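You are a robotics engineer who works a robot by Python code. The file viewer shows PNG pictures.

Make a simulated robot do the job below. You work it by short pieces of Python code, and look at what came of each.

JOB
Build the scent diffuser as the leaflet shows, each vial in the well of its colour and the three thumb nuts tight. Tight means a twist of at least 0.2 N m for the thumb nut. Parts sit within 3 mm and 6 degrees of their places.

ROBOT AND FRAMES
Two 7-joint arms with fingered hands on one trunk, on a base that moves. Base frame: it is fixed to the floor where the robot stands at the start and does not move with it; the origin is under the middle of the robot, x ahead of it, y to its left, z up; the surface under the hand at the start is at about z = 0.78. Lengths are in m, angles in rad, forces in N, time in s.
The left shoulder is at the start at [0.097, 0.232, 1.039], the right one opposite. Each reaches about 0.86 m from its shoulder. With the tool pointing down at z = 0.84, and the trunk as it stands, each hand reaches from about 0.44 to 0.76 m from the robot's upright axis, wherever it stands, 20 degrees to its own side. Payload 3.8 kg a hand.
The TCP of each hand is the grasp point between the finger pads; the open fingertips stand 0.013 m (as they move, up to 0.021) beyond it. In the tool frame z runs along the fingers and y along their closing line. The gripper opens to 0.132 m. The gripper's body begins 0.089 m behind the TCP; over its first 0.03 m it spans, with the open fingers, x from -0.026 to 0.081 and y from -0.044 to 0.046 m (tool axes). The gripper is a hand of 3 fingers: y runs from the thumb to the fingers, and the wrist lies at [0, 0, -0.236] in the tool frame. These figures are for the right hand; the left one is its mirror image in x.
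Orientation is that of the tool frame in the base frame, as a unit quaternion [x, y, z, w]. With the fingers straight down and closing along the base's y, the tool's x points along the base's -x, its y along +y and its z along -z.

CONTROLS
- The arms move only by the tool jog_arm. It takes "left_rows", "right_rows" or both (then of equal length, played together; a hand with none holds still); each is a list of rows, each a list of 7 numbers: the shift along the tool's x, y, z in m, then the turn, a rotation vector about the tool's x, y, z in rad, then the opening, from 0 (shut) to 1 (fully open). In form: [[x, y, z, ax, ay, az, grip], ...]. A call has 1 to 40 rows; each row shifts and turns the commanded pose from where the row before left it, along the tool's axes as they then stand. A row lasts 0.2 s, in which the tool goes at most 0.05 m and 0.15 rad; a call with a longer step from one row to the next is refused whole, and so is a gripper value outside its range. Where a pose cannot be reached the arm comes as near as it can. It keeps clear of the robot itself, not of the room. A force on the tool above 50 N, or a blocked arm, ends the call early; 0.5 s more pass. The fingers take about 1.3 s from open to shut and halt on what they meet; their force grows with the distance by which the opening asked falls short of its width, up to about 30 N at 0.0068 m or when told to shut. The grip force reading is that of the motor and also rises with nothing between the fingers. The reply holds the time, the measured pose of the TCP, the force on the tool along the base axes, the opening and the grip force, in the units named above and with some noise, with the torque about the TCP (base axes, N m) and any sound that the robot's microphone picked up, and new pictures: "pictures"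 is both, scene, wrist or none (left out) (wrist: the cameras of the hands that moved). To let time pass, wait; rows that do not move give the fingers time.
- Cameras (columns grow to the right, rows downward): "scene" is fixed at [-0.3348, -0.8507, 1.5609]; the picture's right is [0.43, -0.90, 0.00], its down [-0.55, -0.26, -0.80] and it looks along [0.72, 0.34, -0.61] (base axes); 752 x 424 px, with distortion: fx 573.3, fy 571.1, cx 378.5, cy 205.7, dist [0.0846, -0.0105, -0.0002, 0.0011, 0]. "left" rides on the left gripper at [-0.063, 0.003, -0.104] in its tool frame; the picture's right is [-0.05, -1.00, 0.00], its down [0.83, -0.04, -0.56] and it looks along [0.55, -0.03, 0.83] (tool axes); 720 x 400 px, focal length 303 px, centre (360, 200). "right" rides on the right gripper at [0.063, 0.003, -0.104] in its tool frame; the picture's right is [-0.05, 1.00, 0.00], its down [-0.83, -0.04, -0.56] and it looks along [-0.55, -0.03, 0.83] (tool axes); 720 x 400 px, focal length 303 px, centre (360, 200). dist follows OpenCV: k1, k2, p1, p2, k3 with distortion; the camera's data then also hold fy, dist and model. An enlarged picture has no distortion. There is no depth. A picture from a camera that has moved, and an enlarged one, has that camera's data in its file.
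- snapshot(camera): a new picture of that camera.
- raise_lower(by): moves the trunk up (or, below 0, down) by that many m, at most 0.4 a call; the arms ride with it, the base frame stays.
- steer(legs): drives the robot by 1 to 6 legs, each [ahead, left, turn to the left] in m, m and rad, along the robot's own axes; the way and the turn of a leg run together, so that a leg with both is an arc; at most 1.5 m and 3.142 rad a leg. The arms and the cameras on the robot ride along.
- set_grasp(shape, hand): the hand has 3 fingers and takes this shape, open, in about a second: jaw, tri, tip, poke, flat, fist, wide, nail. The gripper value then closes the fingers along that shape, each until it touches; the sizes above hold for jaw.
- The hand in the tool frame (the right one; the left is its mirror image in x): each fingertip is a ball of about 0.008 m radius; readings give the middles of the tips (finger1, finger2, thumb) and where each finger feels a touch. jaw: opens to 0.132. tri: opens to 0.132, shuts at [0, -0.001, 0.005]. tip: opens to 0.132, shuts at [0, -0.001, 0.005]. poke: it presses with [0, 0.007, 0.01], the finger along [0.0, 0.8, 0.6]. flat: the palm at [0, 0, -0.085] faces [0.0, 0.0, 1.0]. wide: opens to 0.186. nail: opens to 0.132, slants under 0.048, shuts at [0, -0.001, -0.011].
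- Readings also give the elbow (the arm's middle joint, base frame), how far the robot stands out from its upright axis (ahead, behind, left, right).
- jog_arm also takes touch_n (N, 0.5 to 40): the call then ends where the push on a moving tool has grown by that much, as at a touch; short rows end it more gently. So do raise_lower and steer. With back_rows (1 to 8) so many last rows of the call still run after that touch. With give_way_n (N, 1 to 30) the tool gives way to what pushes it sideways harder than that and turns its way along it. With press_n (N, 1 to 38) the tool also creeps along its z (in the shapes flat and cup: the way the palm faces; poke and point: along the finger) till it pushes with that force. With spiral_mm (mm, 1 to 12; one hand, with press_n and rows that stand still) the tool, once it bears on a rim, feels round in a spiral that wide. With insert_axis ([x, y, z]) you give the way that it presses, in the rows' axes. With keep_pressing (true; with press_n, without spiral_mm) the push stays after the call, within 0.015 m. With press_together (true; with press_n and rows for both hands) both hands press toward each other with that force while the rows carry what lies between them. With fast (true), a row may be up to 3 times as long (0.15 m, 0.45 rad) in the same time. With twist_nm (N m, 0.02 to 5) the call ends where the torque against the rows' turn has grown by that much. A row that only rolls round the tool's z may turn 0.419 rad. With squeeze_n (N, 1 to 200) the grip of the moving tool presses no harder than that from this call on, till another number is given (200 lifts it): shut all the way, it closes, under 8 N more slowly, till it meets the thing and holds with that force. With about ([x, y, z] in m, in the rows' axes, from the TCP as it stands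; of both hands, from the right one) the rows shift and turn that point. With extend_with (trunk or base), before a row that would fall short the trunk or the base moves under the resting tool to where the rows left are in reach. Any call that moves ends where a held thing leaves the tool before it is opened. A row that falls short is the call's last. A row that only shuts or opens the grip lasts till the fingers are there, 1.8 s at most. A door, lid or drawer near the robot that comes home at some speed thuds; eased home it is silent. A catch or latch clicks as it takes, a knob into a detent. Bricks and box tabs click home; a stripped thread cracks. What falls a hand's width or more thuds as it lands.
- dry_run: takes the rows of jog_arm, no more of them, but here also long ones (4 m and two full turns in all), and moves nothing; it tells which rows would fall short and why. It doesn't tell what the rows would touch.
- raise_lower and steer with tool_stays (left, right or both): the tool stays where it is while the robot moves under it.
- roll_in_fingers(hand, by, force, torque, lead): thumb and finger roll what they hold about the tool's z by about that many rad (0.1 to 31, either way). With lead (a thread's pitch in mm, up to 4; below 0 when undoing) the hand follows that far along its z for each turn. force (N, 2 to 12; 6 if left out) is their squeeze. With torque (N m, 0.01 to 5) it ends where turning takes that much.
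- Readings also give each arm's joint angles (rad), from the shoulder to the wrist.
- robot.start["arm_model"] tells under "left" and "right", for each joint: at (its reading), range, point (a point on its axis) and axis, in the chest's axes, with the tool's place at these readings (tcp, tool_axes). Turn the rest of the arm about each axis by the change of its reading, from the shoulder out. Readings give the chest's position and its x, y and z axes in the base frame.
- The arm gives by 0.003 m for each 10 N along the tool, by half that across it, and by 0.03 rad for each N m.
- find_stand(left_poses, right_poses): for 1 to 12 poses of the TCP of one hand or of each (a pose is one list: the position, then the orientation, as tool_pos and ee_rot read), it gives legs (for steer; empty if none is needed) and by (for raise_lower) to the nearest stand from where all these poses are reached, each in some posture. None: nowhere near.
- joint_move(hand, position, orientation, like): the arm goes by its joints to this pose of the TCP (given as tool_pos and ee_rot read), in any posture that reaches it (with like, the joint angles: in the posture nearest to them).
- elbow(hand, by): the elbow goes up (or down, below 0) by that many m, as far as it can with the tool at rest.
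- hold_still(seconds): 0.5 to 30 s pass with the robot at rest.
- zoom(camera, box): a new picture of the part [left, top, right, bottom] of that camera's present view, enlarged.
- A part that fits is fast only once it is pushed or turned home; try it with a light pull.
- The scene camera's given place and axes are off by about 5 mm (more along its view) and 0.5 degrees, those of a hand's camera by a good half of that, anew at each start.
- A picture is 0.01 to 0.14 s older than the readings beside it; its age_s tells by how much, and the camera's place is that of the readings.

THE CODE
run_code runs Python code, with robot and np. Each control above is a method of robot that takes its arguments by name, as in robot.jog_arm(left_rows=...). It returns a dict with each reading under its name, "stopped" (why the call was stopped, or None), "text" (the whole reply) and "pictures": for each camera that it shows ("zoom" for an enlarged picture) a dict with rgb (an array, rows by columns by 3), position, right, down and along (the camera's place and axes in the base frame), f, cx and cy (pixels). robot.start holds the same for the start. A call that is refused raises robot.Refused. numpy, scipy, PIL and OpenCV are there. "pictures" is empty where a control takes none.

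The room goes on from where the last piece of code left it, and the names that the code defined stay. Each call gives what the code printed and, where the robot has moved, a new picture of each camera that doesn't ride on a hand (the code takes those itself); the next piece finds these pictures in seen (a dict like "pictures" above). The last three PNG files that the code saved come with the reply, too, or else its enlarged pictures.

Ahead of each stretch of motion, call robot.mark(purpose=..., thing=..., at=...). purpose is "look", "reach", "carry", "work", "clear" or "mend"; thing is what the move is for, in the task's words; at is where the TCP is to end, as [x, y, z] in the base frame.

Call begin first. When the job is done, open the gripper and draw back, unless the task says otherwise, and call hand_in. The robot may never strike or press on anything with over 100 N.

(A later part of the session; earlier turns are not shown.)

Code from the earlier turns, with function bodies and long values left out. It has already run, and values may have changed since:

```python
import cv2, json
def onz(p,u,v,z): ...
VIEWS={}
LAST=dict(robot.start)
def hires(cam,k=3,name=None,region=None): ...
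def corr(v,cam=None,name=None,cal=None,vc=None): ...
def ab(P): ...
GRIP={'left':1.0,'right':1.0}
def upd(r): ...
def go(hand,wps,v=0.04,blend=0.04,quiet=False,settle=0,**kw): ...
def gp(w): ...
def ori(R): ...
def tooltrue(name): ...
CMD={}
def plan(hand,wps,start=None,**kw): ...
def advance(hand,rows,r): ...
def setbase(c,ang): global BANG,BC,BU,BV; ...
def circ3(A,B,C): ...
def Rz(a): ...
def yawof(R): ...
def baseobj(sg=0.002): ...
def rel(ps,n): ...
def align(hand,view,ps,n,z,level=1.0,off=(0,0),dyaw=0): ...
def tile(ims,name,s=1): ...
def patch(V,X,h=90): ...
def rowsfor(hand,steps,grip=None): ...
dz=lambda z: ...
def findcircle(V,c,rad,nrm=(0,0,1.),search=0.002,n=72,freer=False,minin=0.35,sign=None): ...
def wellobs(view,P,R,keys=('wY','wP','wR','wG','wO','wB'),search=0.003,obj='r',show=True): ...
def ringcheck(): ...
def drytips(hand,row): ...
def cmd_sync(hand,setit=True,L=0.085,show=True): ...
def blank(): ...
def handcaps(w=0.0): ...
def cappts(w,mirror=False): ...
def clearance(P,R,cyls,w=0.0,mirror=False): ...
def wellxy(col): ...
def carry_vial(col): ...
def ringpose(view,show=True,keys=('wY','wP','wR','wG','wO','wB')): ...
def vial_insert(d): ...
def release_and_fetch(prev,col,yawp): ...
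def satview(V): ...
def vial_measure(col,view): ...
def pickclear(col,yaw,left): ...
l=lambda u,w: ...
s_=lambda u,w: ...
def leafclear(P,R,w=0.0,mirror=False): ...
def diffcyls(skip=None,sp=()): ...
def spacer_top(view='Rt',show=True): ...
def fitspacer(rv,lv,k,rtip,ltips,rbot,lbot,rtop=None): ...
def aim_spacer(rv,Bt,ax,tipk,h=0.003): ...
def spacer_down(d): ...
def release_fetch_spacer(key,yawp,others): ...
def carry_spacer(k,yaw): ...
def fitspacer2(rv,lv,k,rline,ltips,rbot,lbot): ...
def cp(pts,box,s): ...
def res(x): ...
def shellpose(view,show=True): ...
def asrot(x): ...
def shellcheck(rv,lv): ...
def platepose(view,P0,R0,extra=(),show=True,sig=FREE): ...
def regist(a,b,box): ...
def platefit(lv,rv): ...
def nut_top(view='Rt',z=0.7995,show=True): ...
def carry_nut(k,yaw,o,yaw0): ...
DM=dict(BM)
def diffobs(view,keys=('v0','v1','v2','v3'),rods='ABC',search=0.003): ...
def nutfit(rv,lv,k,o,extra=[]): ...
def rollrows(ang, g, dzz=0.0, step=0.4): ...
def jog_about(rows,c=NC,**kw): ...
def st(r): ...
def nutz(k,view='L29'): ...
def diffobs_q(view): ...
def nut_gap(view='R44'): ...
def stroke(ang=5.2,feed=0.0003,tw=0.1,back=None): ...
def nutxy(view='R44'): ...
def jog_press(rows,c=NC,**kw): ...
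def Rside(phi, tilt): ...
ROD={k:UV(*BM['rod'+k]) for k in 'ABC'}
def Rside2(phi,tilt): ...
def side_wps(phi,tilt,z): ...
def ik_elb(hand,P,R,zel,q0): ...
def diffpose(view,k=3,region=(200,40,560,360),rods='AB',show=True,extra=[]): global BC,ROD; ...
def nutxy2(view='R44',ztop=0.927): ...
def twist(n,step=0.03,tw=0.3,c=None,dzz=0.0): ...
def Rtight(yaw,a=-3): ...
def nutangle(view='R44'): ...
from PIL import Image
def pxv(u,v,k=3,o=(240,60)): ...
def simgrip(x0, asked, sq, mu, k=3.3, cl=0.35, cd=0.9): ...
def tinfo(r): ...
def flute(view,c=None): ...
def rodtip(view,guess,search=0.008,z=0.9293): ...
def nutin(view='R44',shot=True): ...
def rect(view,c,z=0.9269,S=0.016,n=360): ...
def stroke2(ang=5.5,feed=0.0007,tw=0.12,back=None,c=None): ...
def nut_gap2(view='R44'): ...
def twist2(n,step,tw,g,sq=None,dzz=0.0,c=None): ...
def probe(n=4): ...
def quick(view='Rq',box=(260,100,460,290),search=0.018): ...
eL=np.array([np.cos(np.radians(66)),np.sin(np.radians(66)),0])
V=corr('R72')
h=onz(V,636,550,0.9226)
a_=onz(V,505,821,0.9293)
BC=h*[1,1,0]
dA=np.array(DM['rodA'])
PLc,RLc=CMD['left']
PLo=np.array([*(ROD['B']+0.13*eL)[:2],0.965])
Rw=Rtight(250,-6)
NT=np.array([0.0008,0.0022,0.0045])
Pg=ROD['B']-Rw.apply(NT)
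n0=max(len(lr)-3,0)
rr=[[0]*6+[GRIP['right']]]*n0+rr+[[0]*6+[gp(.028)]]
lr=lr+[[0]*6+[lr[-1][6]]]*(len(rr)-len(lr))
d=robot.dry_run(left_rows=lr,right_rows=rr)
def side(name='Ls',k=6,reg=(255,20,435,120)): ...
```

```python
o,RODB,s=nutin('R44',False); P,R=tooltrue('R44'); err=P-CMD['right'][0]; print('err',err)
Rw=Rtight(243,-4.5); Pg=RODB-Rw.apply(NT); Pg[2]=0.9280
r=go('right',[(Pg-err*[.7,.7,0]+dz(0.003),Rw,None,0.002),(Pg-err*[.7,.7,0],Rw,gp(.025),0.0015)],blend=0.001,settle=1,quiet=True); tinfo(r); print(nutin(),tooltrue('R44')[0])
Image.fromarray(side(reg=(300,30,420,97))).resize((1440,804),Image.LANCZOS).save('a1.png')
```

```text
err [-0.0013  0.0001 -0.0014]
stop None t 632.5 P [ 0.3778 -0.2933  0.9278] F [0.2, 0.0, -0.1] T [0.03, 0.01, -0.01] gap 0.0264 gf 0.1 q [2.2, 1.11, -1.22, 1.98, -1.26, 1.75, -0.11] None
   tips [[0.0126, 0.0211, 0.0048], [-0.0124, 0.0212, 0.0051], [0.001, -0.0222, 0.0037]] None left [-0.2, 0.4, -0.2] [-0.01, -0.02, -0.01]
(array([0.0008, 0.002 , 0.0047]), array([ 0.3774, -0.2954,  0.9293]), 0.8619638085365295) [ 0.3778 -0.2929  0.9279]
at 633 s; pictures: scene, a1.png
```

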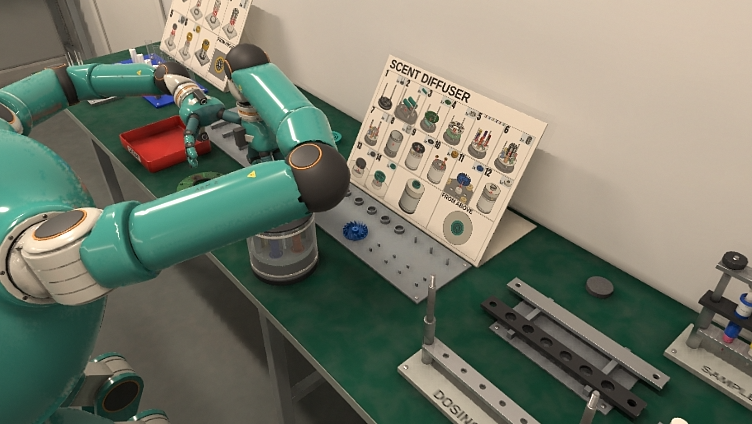

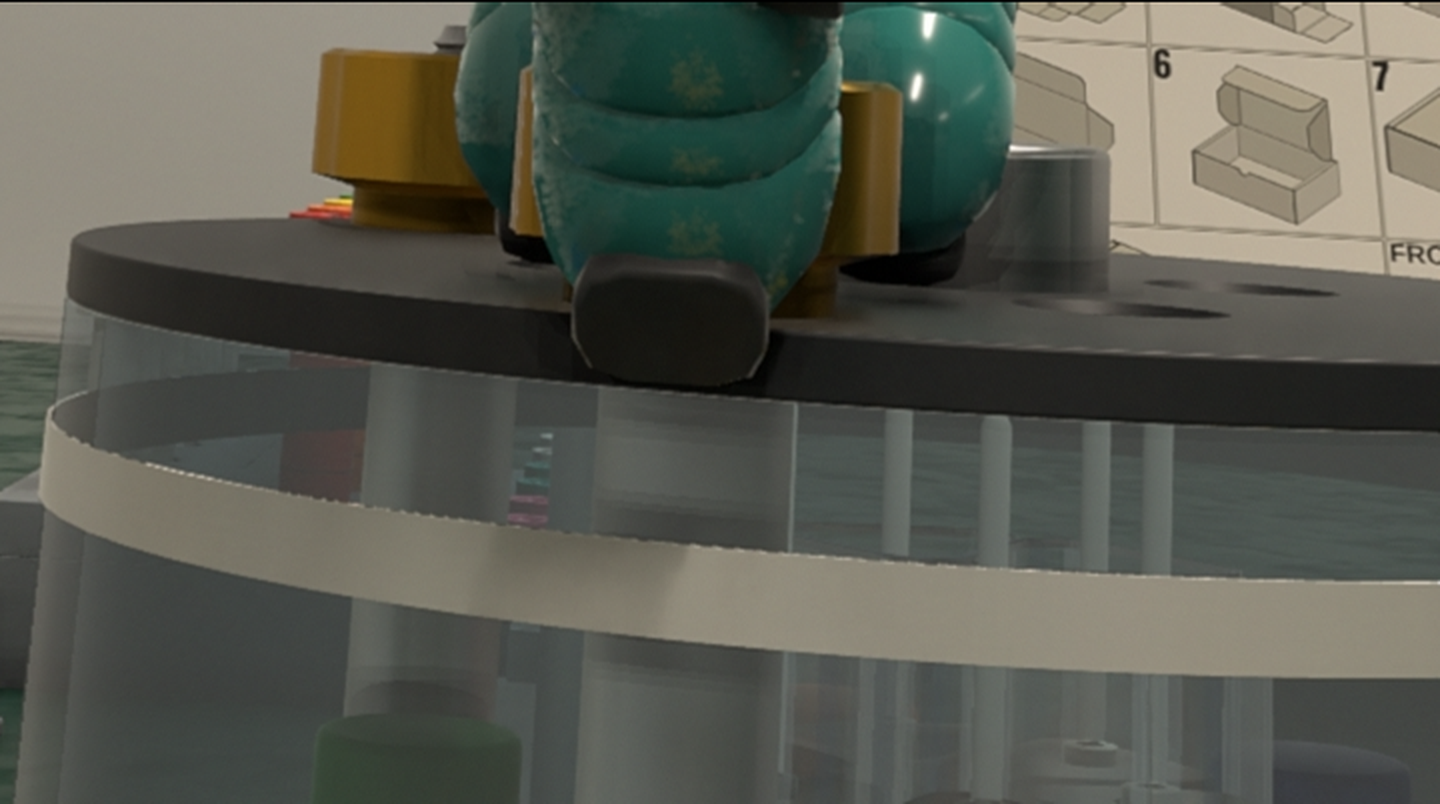

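```python
robot.mark(purpose='work',thing='thumb nut',at=[0.378,-0.293,0.927])
r=jog_about([[0]*6+[gp(.006)]],c=NT,squeeze_n=6); tinfo(r); r=probe(2); print(r['right_fingertips'],r.get('right_touch'),r['right_finger_gap']); print(nutin('R74'),nut_gap2('R74'))
Image.fromarray(side(reg=(300,30,420,97))).resize((1440,804),Image.LANCZOS).save('a1.png'); Image.fromarray(VIEWS['R74']['rgb']).save('a2.png')
```

```text
stop None t 633.6 P [ 0.3777 -0.2935  0.9276] F [-1.2, -0.6, 0.2] T [0.0, -0.02, -0.03] gap 0.0171 gf 6.4 q [2.2, 1.11, -1.22, 1.98, -1.26, 1.75, -0.11] None
   tips [[0.0122, 0.0156, 0.0053], [-0.0121, 0.0154, 0.0048], [0.001, -0.0166, 0.0036]] [[0.0085, 0.0099, 0.0053], [-0.0069, 0.0121, 0.0054], [-0.0013, -0.0111, 0.0046]] left [-0.1, -0.2, 0.2] [-0.02, -0.04, -0.06]
634.1 R [0.3777, -0.2936, 0.9275] [-1.1, -0.1, 0.5] [-0.01, -0.01, -0.01] 6.2 [True, True, True] | L [-1.2, -1.2, -0.8] [0.02, 0.01, -0.01] 0.0 0.1468 []
634.6 R [0.3777, -0.2936, 0.9275] [-1.1, -0.8, -1.1] [-0.02, 0.02, -0.09] 5.6 [True, True, True] | L [-0.3, -0.3, 0.4] [-0.01, 0.02, -0.02] 0.1 0.1468 []
[[0.0122, 0.0156, 0.0053], [-0.0121, 0.0154, 0.0048], [0.001, -0.0166, 0.0036]] [[0.0081, 0.0101, 0.0054], [-0.0073, 0.0118, 0.0044], [-0.0018, -0.0107, 0.0035]] 0.0171
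(array([0.0008, 0.0017, 0.0046]), array([ 0.3774, -0.2953,  0.9293]), 0.8810763359069824) (-2.29, 1.0, array([ 0.3777, -0.2931,  0.9276]))
at 635 s; pictures: scene, a1.png, a2.png
```

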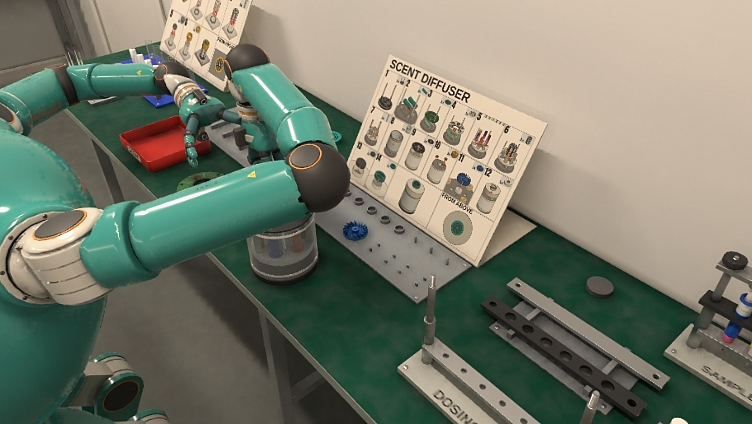

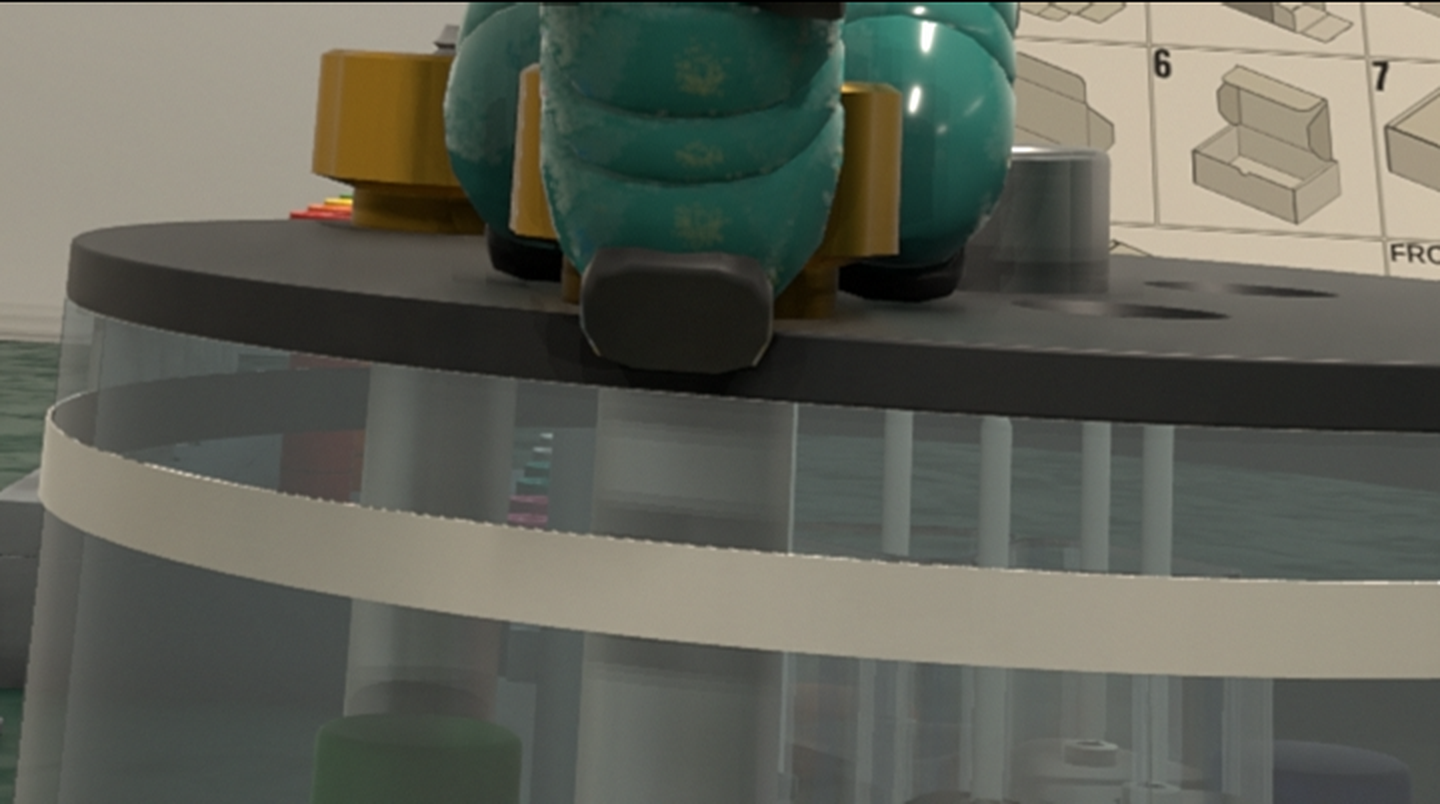

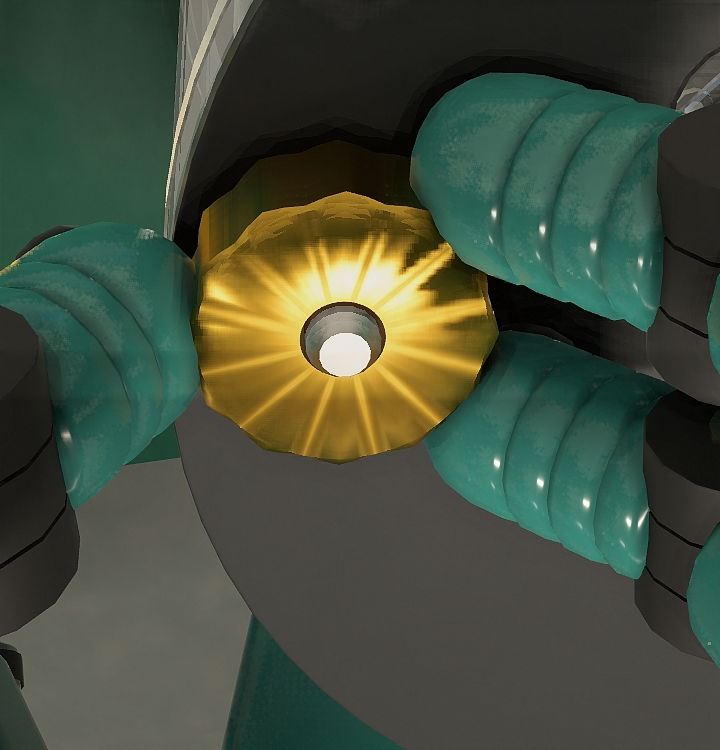

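```python
r=jog_about([[0,0,0.0003,0,0,0,gp(.006)],[0]*6+[gp(.006)]],c=NT,squeeze_n=16); tinfo(r)
ok=r.get('right_touch') and all(t is not None for t in r['right_touch']) and r['right_tool_pos'][2]<0.9292
if ok:
    NT=np.array([0.0008,0.002,0.0045]); r=twist2(3,0.1,0.24,0.006,dzz=-0.0003); print(nutin('R75'),nut_gap2('R75'))
    Image.fromarray(cv2.resize(np.hstack([rect(v,nutin(v,False)[1]) for v in('R74','R75')]),None,fx=2,fy=2,interpolation=cv2.INTER_CUBIC)).save('a2.png')
Image.fromarray(side(reg=(300,30,420,97))).resize((1440,804),Image.LANCZOS).save('a1.png')
```

```text
stop None t 635.4 P [ 0.3778 -0.2935  0.9273] F [-1.5, -0.3, -0.2] T [0.04, 0.03, -0.02] gap 0.0165 gf 15.9 q [2.2, 1.11, -1.23, 1.98, -1.27, 1.75, -0.11] None
   tips [[0.0121, 0.0151, 0.0047], [-0.0122, 0.0148, 0.0047], [0.0003, -0.0157, 0.0032]] [[0.0085, 0.0096, 0.005], [-0.0077, 0.0118, 0.0047], [-0.0012, -0.0101, 0.0045]] left [-1.1, 0.3, 0.2] [0.0, -0.02, 0.0]
stop None t 636.4 P [ 0.3794 -0.2939  0.9261] F [-2.8, -0.2, 0.1] T [-0.01, 0.05, 0.07] gap 0.0164 gf 16.2 q [2.21, 1.11, -1.24, 1.96, -1.24, 1.74, 0.17] None
   tips [[0.0121, 0.0151, 0.0047], [-0.0122, 0.0148, 0.0047], [0.0003, -0.0157, 0.0032]] [[0.0083, 0.0104, 0.0054], [-0.0068, 0.0108, 0.0051], [-0.0005, -0.0102, 0.0039]] left [0.5, -1.0, -0.3] [0.03, -0.01, 0.03]
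    yaw 225.81 z [-0.0547 -0.0563 -0.9969] left touch False
(array([0.0007, 0.0021, 0.0047]), array([ 0.3771, -0.296 ,  0.9293]), 0.7907610535621643) (-2.31, 1.0, array([ 0.3783, -0.2937,  0.9268]))
at 636 s; pictures: scene, a2.png, a1.png
```

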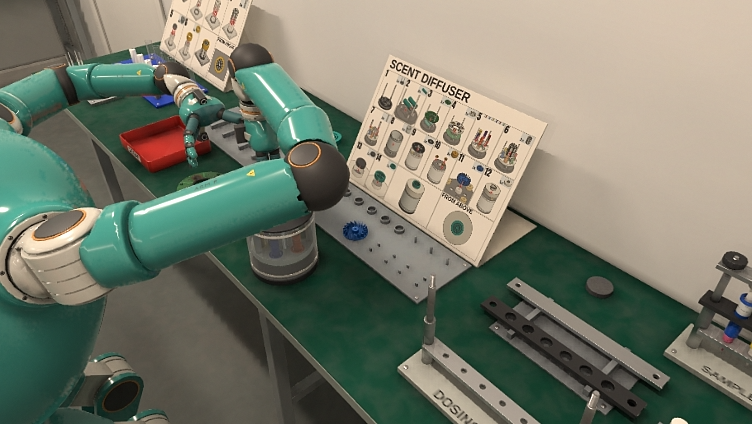

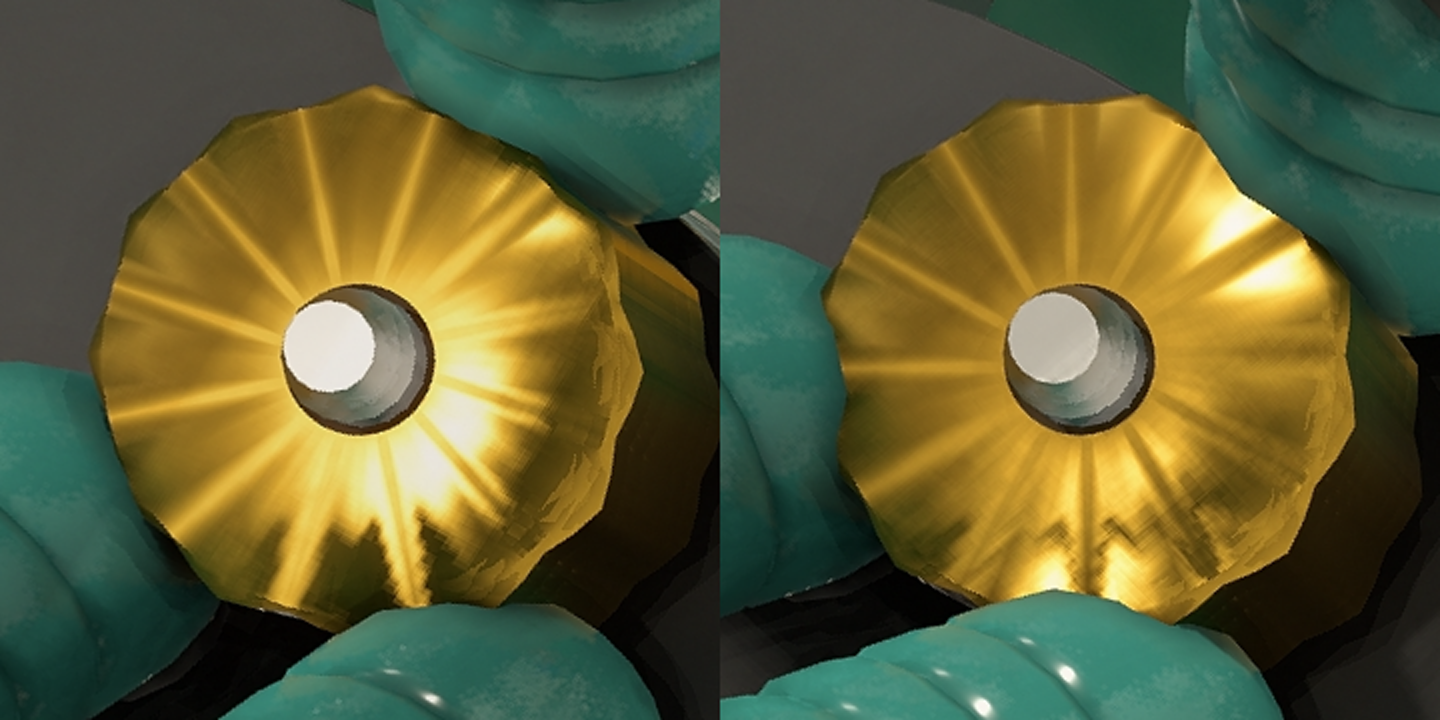

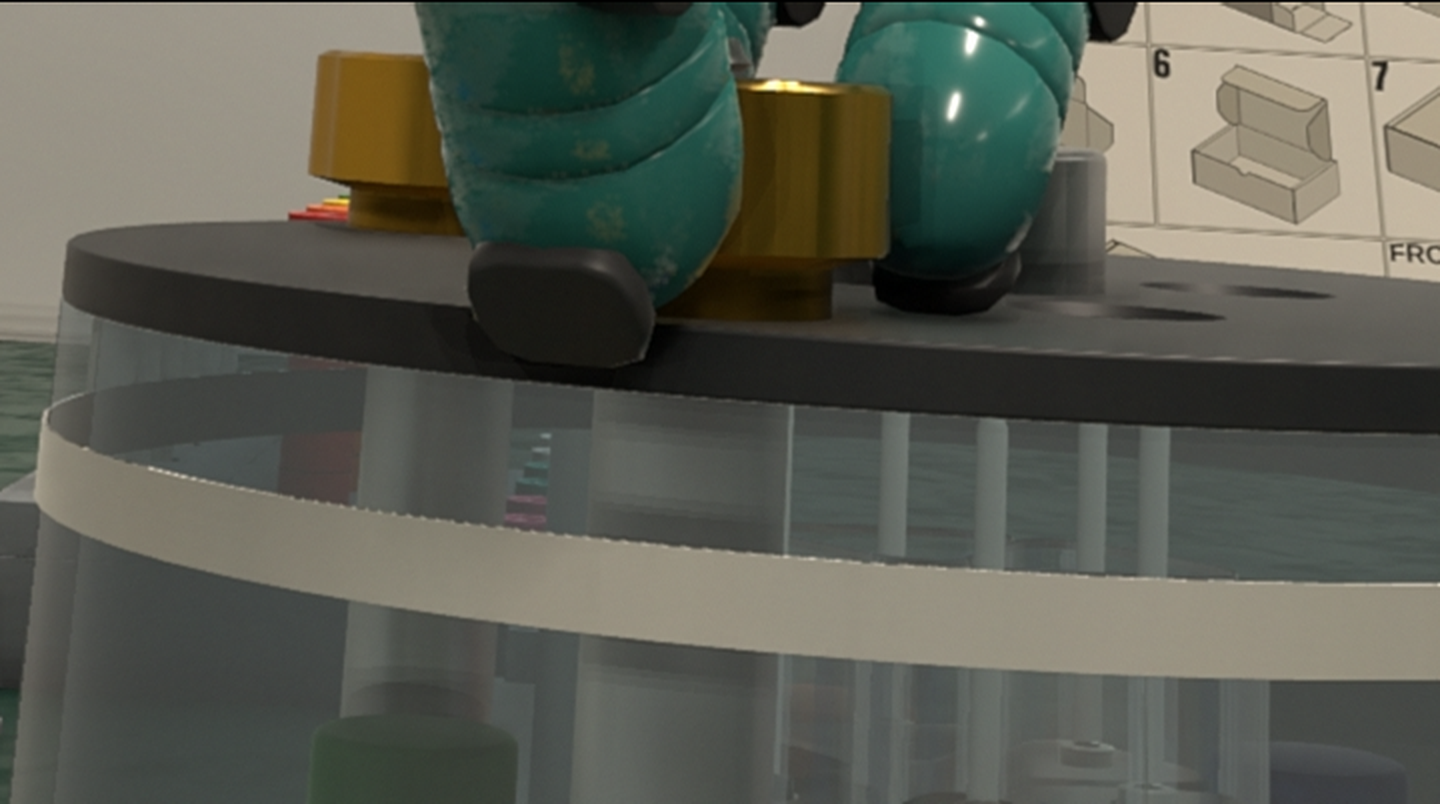

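```python
r=twist2(5,0.085,0.2,0.006,dzz=0.0003); print(nutin('R76'),nut_gap2('R76'))
Image.fromarray(cv2.resize(np.hstack([rect(v,nutin(v,False)[1]) for v in('R75','R76')]),None,fx=2,fy=2,interpolation=cv2.INTER_CUBIC)).save('a2.png')
Image.fromarray(side(reg=(300,30,420,97))).resize((1440,804),Image.LANCZOS).save('a1.png')
```

```text
stop None t 638.2 P [ 0.3792 -0.2954  0.9264] F [-1.9, -0.6, -0.8] T [0.04, 0.0, 0.1] gap 0.016 gf 16.0 q [2.25, 1.12, -1.29, 1.94, -1.21, 1.71, 0.56] None
   tips [[0.012, 0.014, 0.005], [-0.0122, 0.0148, 0.0047], [0.0003, -0.0157, 0.0032]] [[0.0074, 0.0099, 0.0055], [-0.007, 0.0115, 0.0047], [-0.0004, -0.0095, 0.004]] left [0.6, 0.7, -0.9] [0.01, -0.03, 0.0]
    yaw 201.46 z [-0.073  -0.0287 -0.9969] left touch False
(array([0.0003, 0.0022, 0.0047]), array([ 0.377 , -0.2962,  0.9293]), 0.865765392780304) (-2.34, 0.93, array([ 0.3793, -0.295 ,  0.9276]))
at 638 s; pictures: scene, a2.png, a1.png
```

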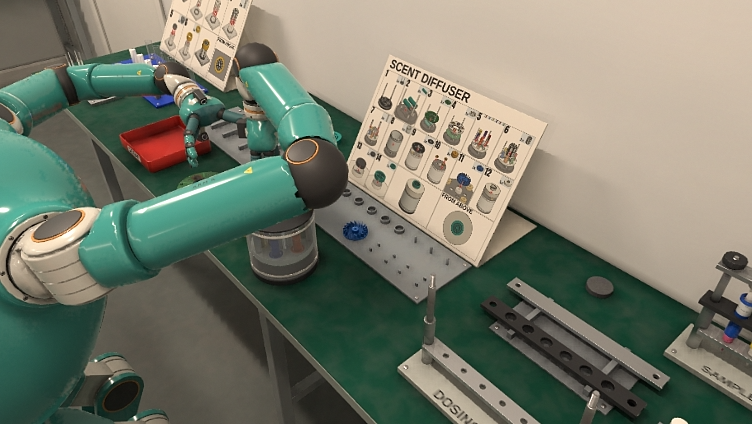

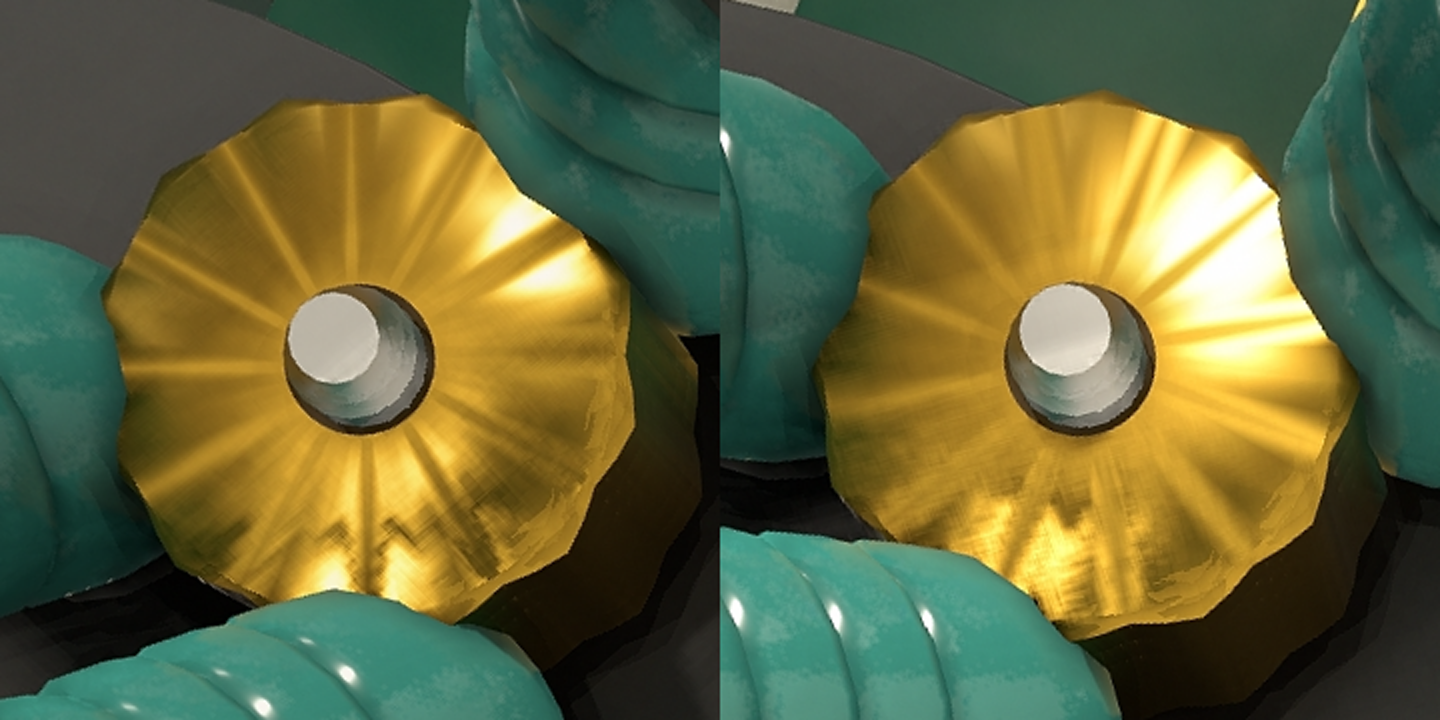

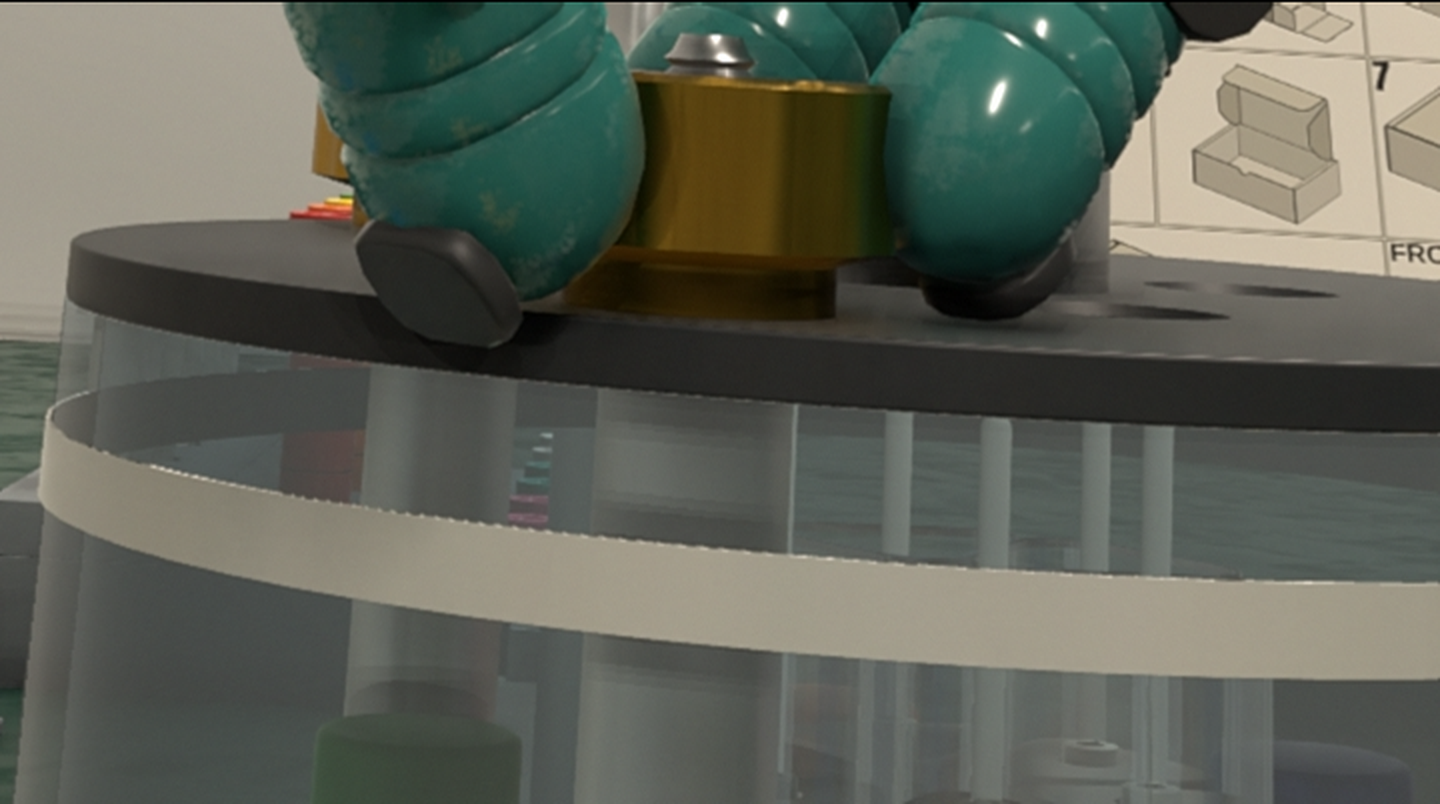

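```python
def regrip(back,sq=16,c=None,lift=0.0004):
    c=NT if c is None else c; R=CMD['right'][1]; n=int(np.ceil(back/0.145)); rv=R.inv().apply([0,0,back/n]); up=R.inv().apply([0,0,lift/n])
    r=jog_about([[0]*6+[gp(.025)]]+[[*map(float,up),*map(float,rv),gp(.025)]]*n+[[0]*6+[gp(.006)]],c=c,squeeze_n=6); tinfo(r)
    if not(r.get('right_touch') and all(t is not None for t in r['right_touch']) and r['right_force'][2]<2.5): return r,False
    dn=CMD['right'][1].inv().apply([0,0,-lift])
    r=jog_about([[*map(float,dn),0,0,0,gp(.006)]],c=c,squeeze_n=sq); tinfo(r)
    return r,bool(r.get('right_touch') and all(t is not None for t in r['right_touch']) and r['right_force'][2]<4)
NT=np.array([0.0006,0.0021,0.0045])
r,ok=regrip(np.radians(52)); print(ok,nutin('R77'),nut_gap2('R77'))
if ok:
    r=twist2(5,0.09,0.22,0.006); print(nutin('R78'),nut_gap2('R78'))
    Image.fromarray(cv2.resize(np.hstack([rect(v,nutin(v,False)[1]) for v in('R76','R77','R78')]),None,fx=1.35,fy=1.35,interpolation=cv2.INTER_CUBIC)).save('a2.png')
Image.fromarray(side(reg=(300,30,420,97))).save('a1.png')
```

```text
stop None t 641.8 P [ 0.379  -0.2931  0.9294] F [0.6, -0.2, 0.3] T [0.05, -0.01, -0.01] gap 0.0177 gf 6.0 q [2.21, 1.11, -1.21, 1.98, -1.27, 1.76, -0.28] None
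   tips [[0.0124, 0.0153, 0.0052], [-0.0122, 0.0165, 0.0044], [-0.0001, -0.0172, 0.0041]] [[0.0079, 0.0096, 0.0054], [-0.0068, 0.0128, 0.0048], [-0.001, -0.0102, 0.0038]] left [-0.1, 0.0, 1.0] [0.02, -0.02, 0.0]
stop None t 642.5 P [ 0.3792 -0.2928  0.929 ] F [-0.6, 0.8, 0.0] T [-0.01, 0.0, -0.05] gap 0.0169 gf 15.2 q [2.21, 1.11, -1.21, 1.98, -1.27, 1.76, -0.28] None
   tips [[0.0123, 0.0152, 0.0044], [-0.0122, 0.0165, 0.0044], [-0.0003, -0.016, 0.0027]] [[0.0082, 0.0102, 0.003], [-0.0069, 0.0126, 0.0046], [-0.0013, -0.0092, 0.0036]] left [0.7, 0.5, 0.0] [0.02, -0.01, -0.01]
True (array([-0.0005,  0.0026,  0.0047]), array([ 0.3777, -0.2952,  0.9293]), 0.8971540927886963) (-2.38, 1.0, array([ 0.379 , -0.2926,  0.9296]))
stop None t 643.9 P [ 0.3801 -0.294   0.929 ] F [-0.2, 1.5, -0.8] T [0.01, 0.0, 0.11] gap 0.0172 gf 15.9 q [2.22, 1.11, -1.25, 1.95, -1.24, 1.74, 0.13] None
   tips [[0.0116, 0.0135, 0.0037], [-0.0125, 0.0156, 0.0049], [-0.0004, -0.0157, 0.0028]] [[0.0082, 0.0099, 0.0043], [-0.0084, 0.0123, 0.004], [0.0002, -0.0092, 0.0035]] left [-0.3, 0.2, 0.5] [-0.01, 0.0, 0.01]
    yaw 227.68 z [-0.0528 -0.058  -0.9969] left touch False
(array([-0.0008,  0.0028,  0.0047]), array([ 0.3773, -0.2955,  0.9293]), 0.8813691139221191) (-2.41, 0.99, array([ 0.38  , -0.2937,  0.9293]))
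at 644 s; pictures: scene, a2.png, a1.png
```

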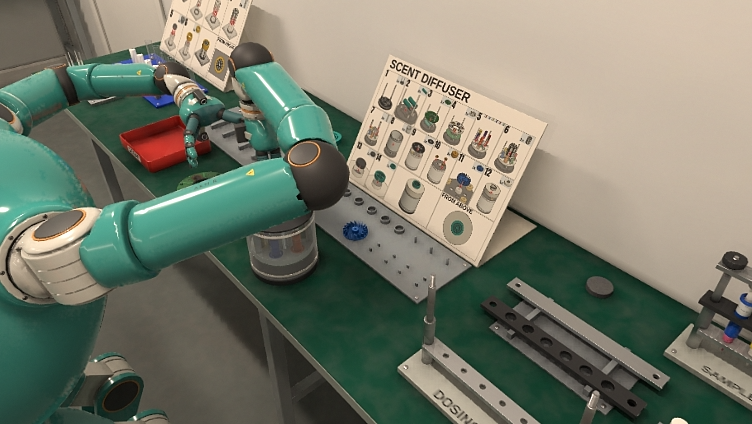

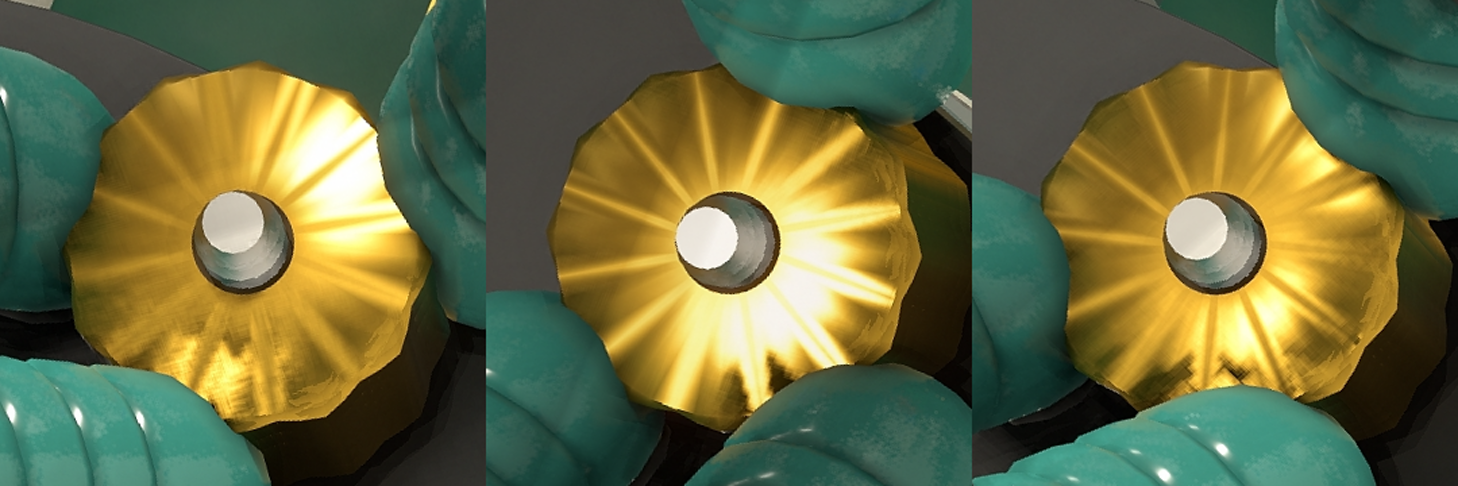

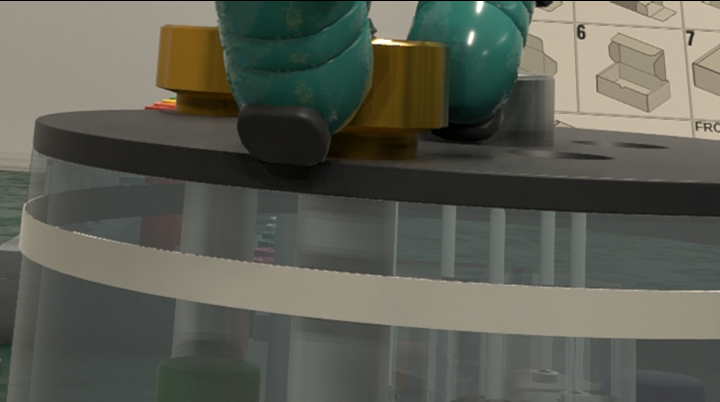

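```python
NT=np.array([-0.0002,0.0024,0.0045])
r=twist2(5,0.09,0.14,0.006,dzz=-0.0008); print(nutin('R79'),nut_gap2('R79'))
Image.fromarray(cv2.resize(np.hstack([rect(v,nutin(v,False)[1]) for v in('R78','R79')]),None,fx=2,fy=2,interpolation=cv2.INTER_CUBIC)).save('a2.png')
Image.fromarray(side(reg=(300,30,420,97))).save('a1.png')
```

```text
stop None t 645.3 P [ 0.3807 -0.2946  0.9283] F [1.4, -2.0, 1.0] T [-0.01, -0.02, 0.19] gap 0.0175 gf 16.0 q [2.28, 1.13, -1.31, 1.92, -1.19, 1.71, 0.54] None
   tips [[0.0116, 0.0135, 0.0037], [-0.0122, 0.0174, 0.0044], [-0.0004, -0.0157, 0.0028]] [[0.0084, 0.0109, 0.0039], [-0.0082, 0.0123, 0.0048], [0.0005, -0.0091, 0.003]] left [0.0, 0.9, 0.3] [0.01, 0.02, 0.01]
    yaw 201.89 z [-0.0728 -0.0293 -0.9969] left touch False
(array([-0.0008,  0.0032,  0.0048]), array([ 0.3772, -0.2953,  0.9293]), 0.7862963080406189) (-2.39, 0.89, array([ 0.3808, -0.2947,  0.9284]))
at 645 s; pictures: scene, a2.png, a1.png
```

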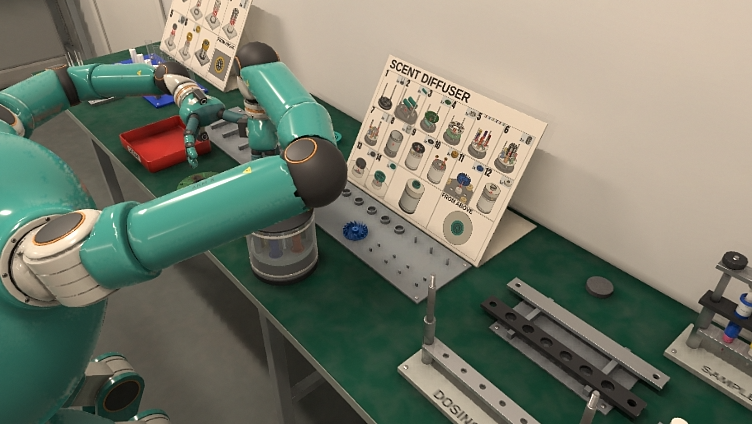

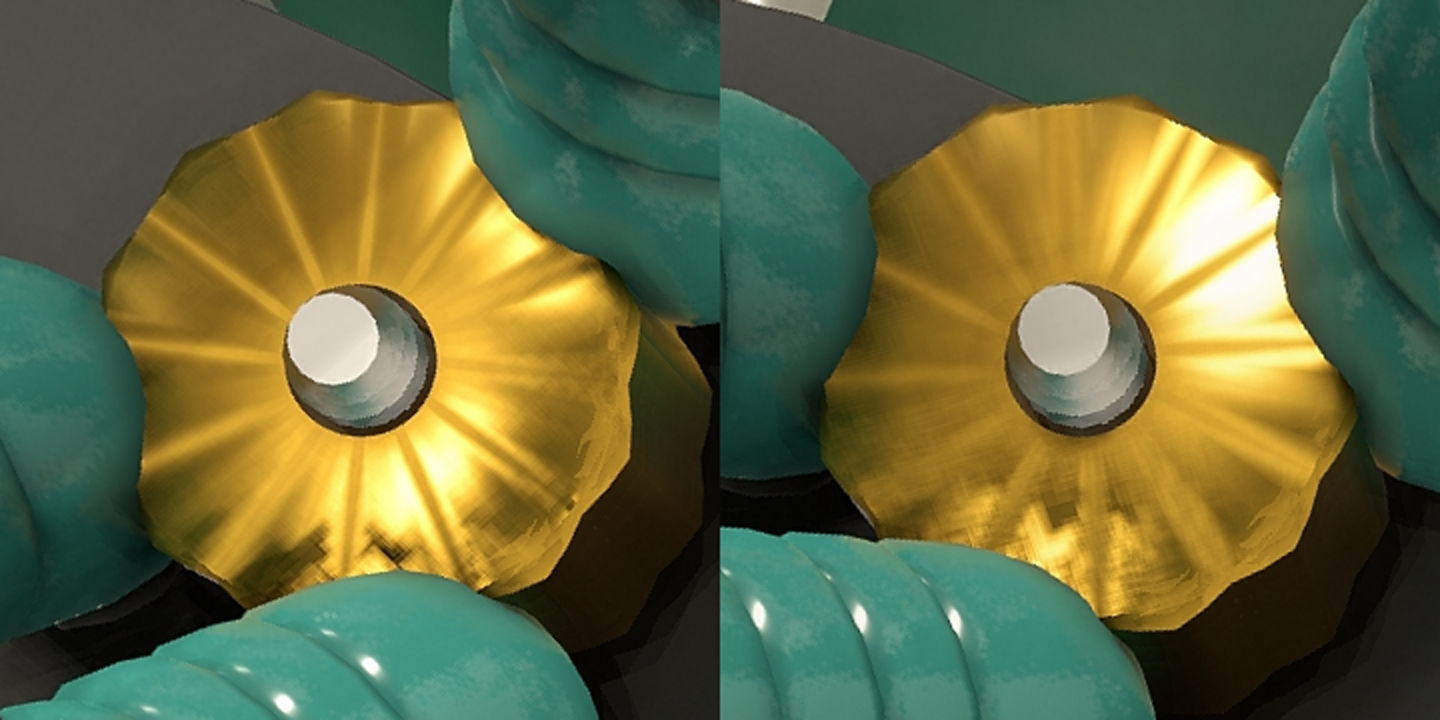

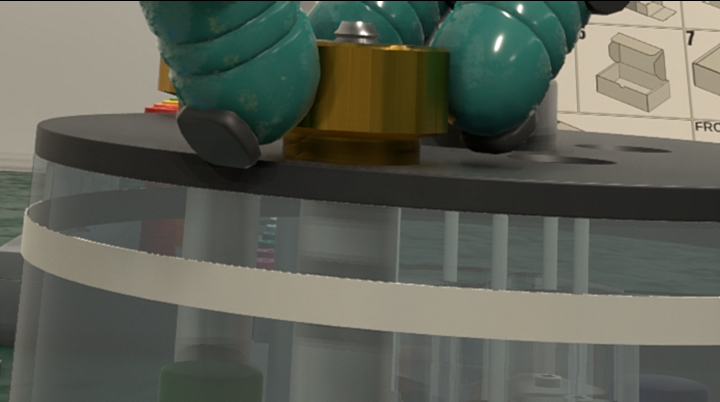

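```python
NT=np.array([-0.0002,0.0026,0.0045]); R=CMD['right'][1]; n=6; rv=R.inv().apply([0,0,np.radians(48)/n]); sh=np.array([-0.0009,0.0005,0.0004])/n
r=jog_about([[0]*6+[gp(.025)]]+[[*map(float,sh),*map(float,rv),gp(.025)]]*n+[[0]*6+[gp(.006)]],c=NT,squeeze_n=6); tinfo(r); print(nutin('R77'),nut_gap2('R77'))
ok=bool(r.get('right_touch') and all(t is not None for t in r['right_touch']) and r['right_force'][2]<2.5 and tooltrue('R77')[0][2]<0.929)
if ok:
    r=jog_about([[0,0,0.0004,0,0,0,gp(.006)]],c=NT,squeeze_n=19); tinfo(r); NT=np.array([0.0005,0.0022,0.0045])
    r=twist2(8,0.09,0.25,0.006,dzz=-0.0004); print(nutin('R80'),nut_gap2('R80'))
    Image.fromarray(cv2.resize(np.hstack([rect(v,nutin(v,False)[1]) for v in('R79','R77','R80')]),None,fx=1.35,fy=1.35,interpolation=cv2.INTER_CUBIC)).save('a2.png')
Image.fromarray(side(reg=(300,30,420,97))).save('a1.png')
```

```text
stop None t 648.4 P [ 0.3788 -0.2923  0.9267] F [2.3, 0.5, 2.9] T [-0.02, 0.02, 0.0] gap 0.0123 gf 3.1 q [2.22, 1.12, -1.22, 1.99, -1.26, 1.75, -0.22] None
   tips [[0.0125, 0.014, 0.0048], [-0.0121, 0.0145, 0.0057], [0.0001, -0.0151, 0.0052]] [[0.0093, 0.0106, 0.0059], None, None] left [-0.1, -0.8, 0.1] [0.0, -0.02, -0.04]
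(array([0.001 , 0.0023, 0.0047]), array([ 0.3783, -0.2955,  0.9293]), 0.8805848360061646) (-2.4, 1.0, array([ 0.3782, -0.2927,  0.9278]))
at 648 s; pictures: scene, a1.png
```

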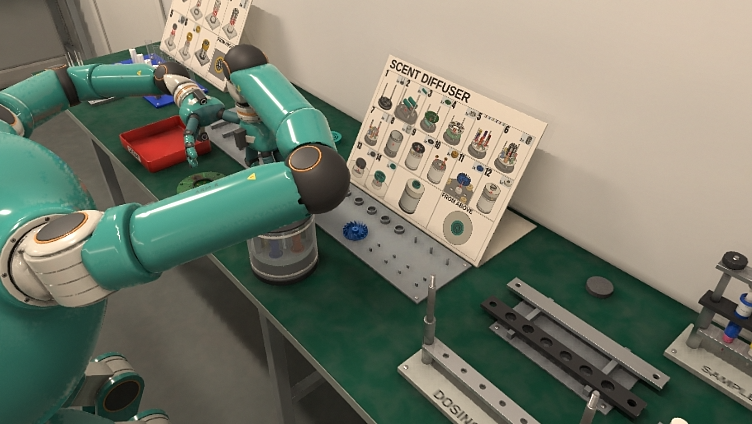

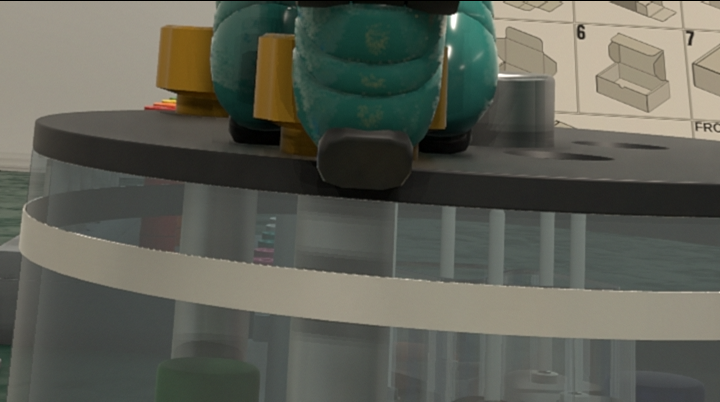

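```python
for i in range(2):
    r=probe(1); print(r['right_fingertips'],r.get('right_touch'),r['right_finger_gap'])
print(nutin('R77')); Image.fromarray(side(reg=(300,30,420,97))).save('a1.png'); Image.fromarray(VIEWS['R77']['rgb']).save('a2.png')
```

```text
649.0 R [0.3787, -0.2921, 0.927] [2.1, 1.7, 5.1] [-0.07, 0.04, 0.05] 3.5 [True, True, True] | L [-0.3, 0.0, 0.5] [0.01, 0.01, 0.03] 0.0 0.1468 []
[[0.0117, 0.0121, 0.0064], [-0.0115, 0.0103, 0.0048], [0.0003, -0.0135, 0.005]] [[0.0092, 0.0099, 0.0054], [-0.0095, 0.0092, 0.0036], [-0.0005, -0.0089, 0.004]] 0.0097
649.7 R [0.3788, -0.2922, 0.9266] [0.0, 0.1, 3.8] [0.03, 0.0, 0.03] 4.1 [True, True, True] | L [0.4, -0.2, -0.5] [0.0, 0.01, 0.03] 0.1 0.1468 []
[[0.0121, 0.0117, 0.0049], [-0.0115, 0.0103, 0.0048], [0.0003, -0.0135, 0.005]] [[0.0089, 0.0102, 0.0049], [-0.0084, 0.009, 0.0052], [-0.0001, -0.0088, 0.0041]] 0.0098
(array([0.0009, 0.0023, 0.0047]), array([ 0.3783, -0.2954,  0.9293]), 0.884051501750946)
at 650 s; pictures: scene, a1.png, a2.png
```

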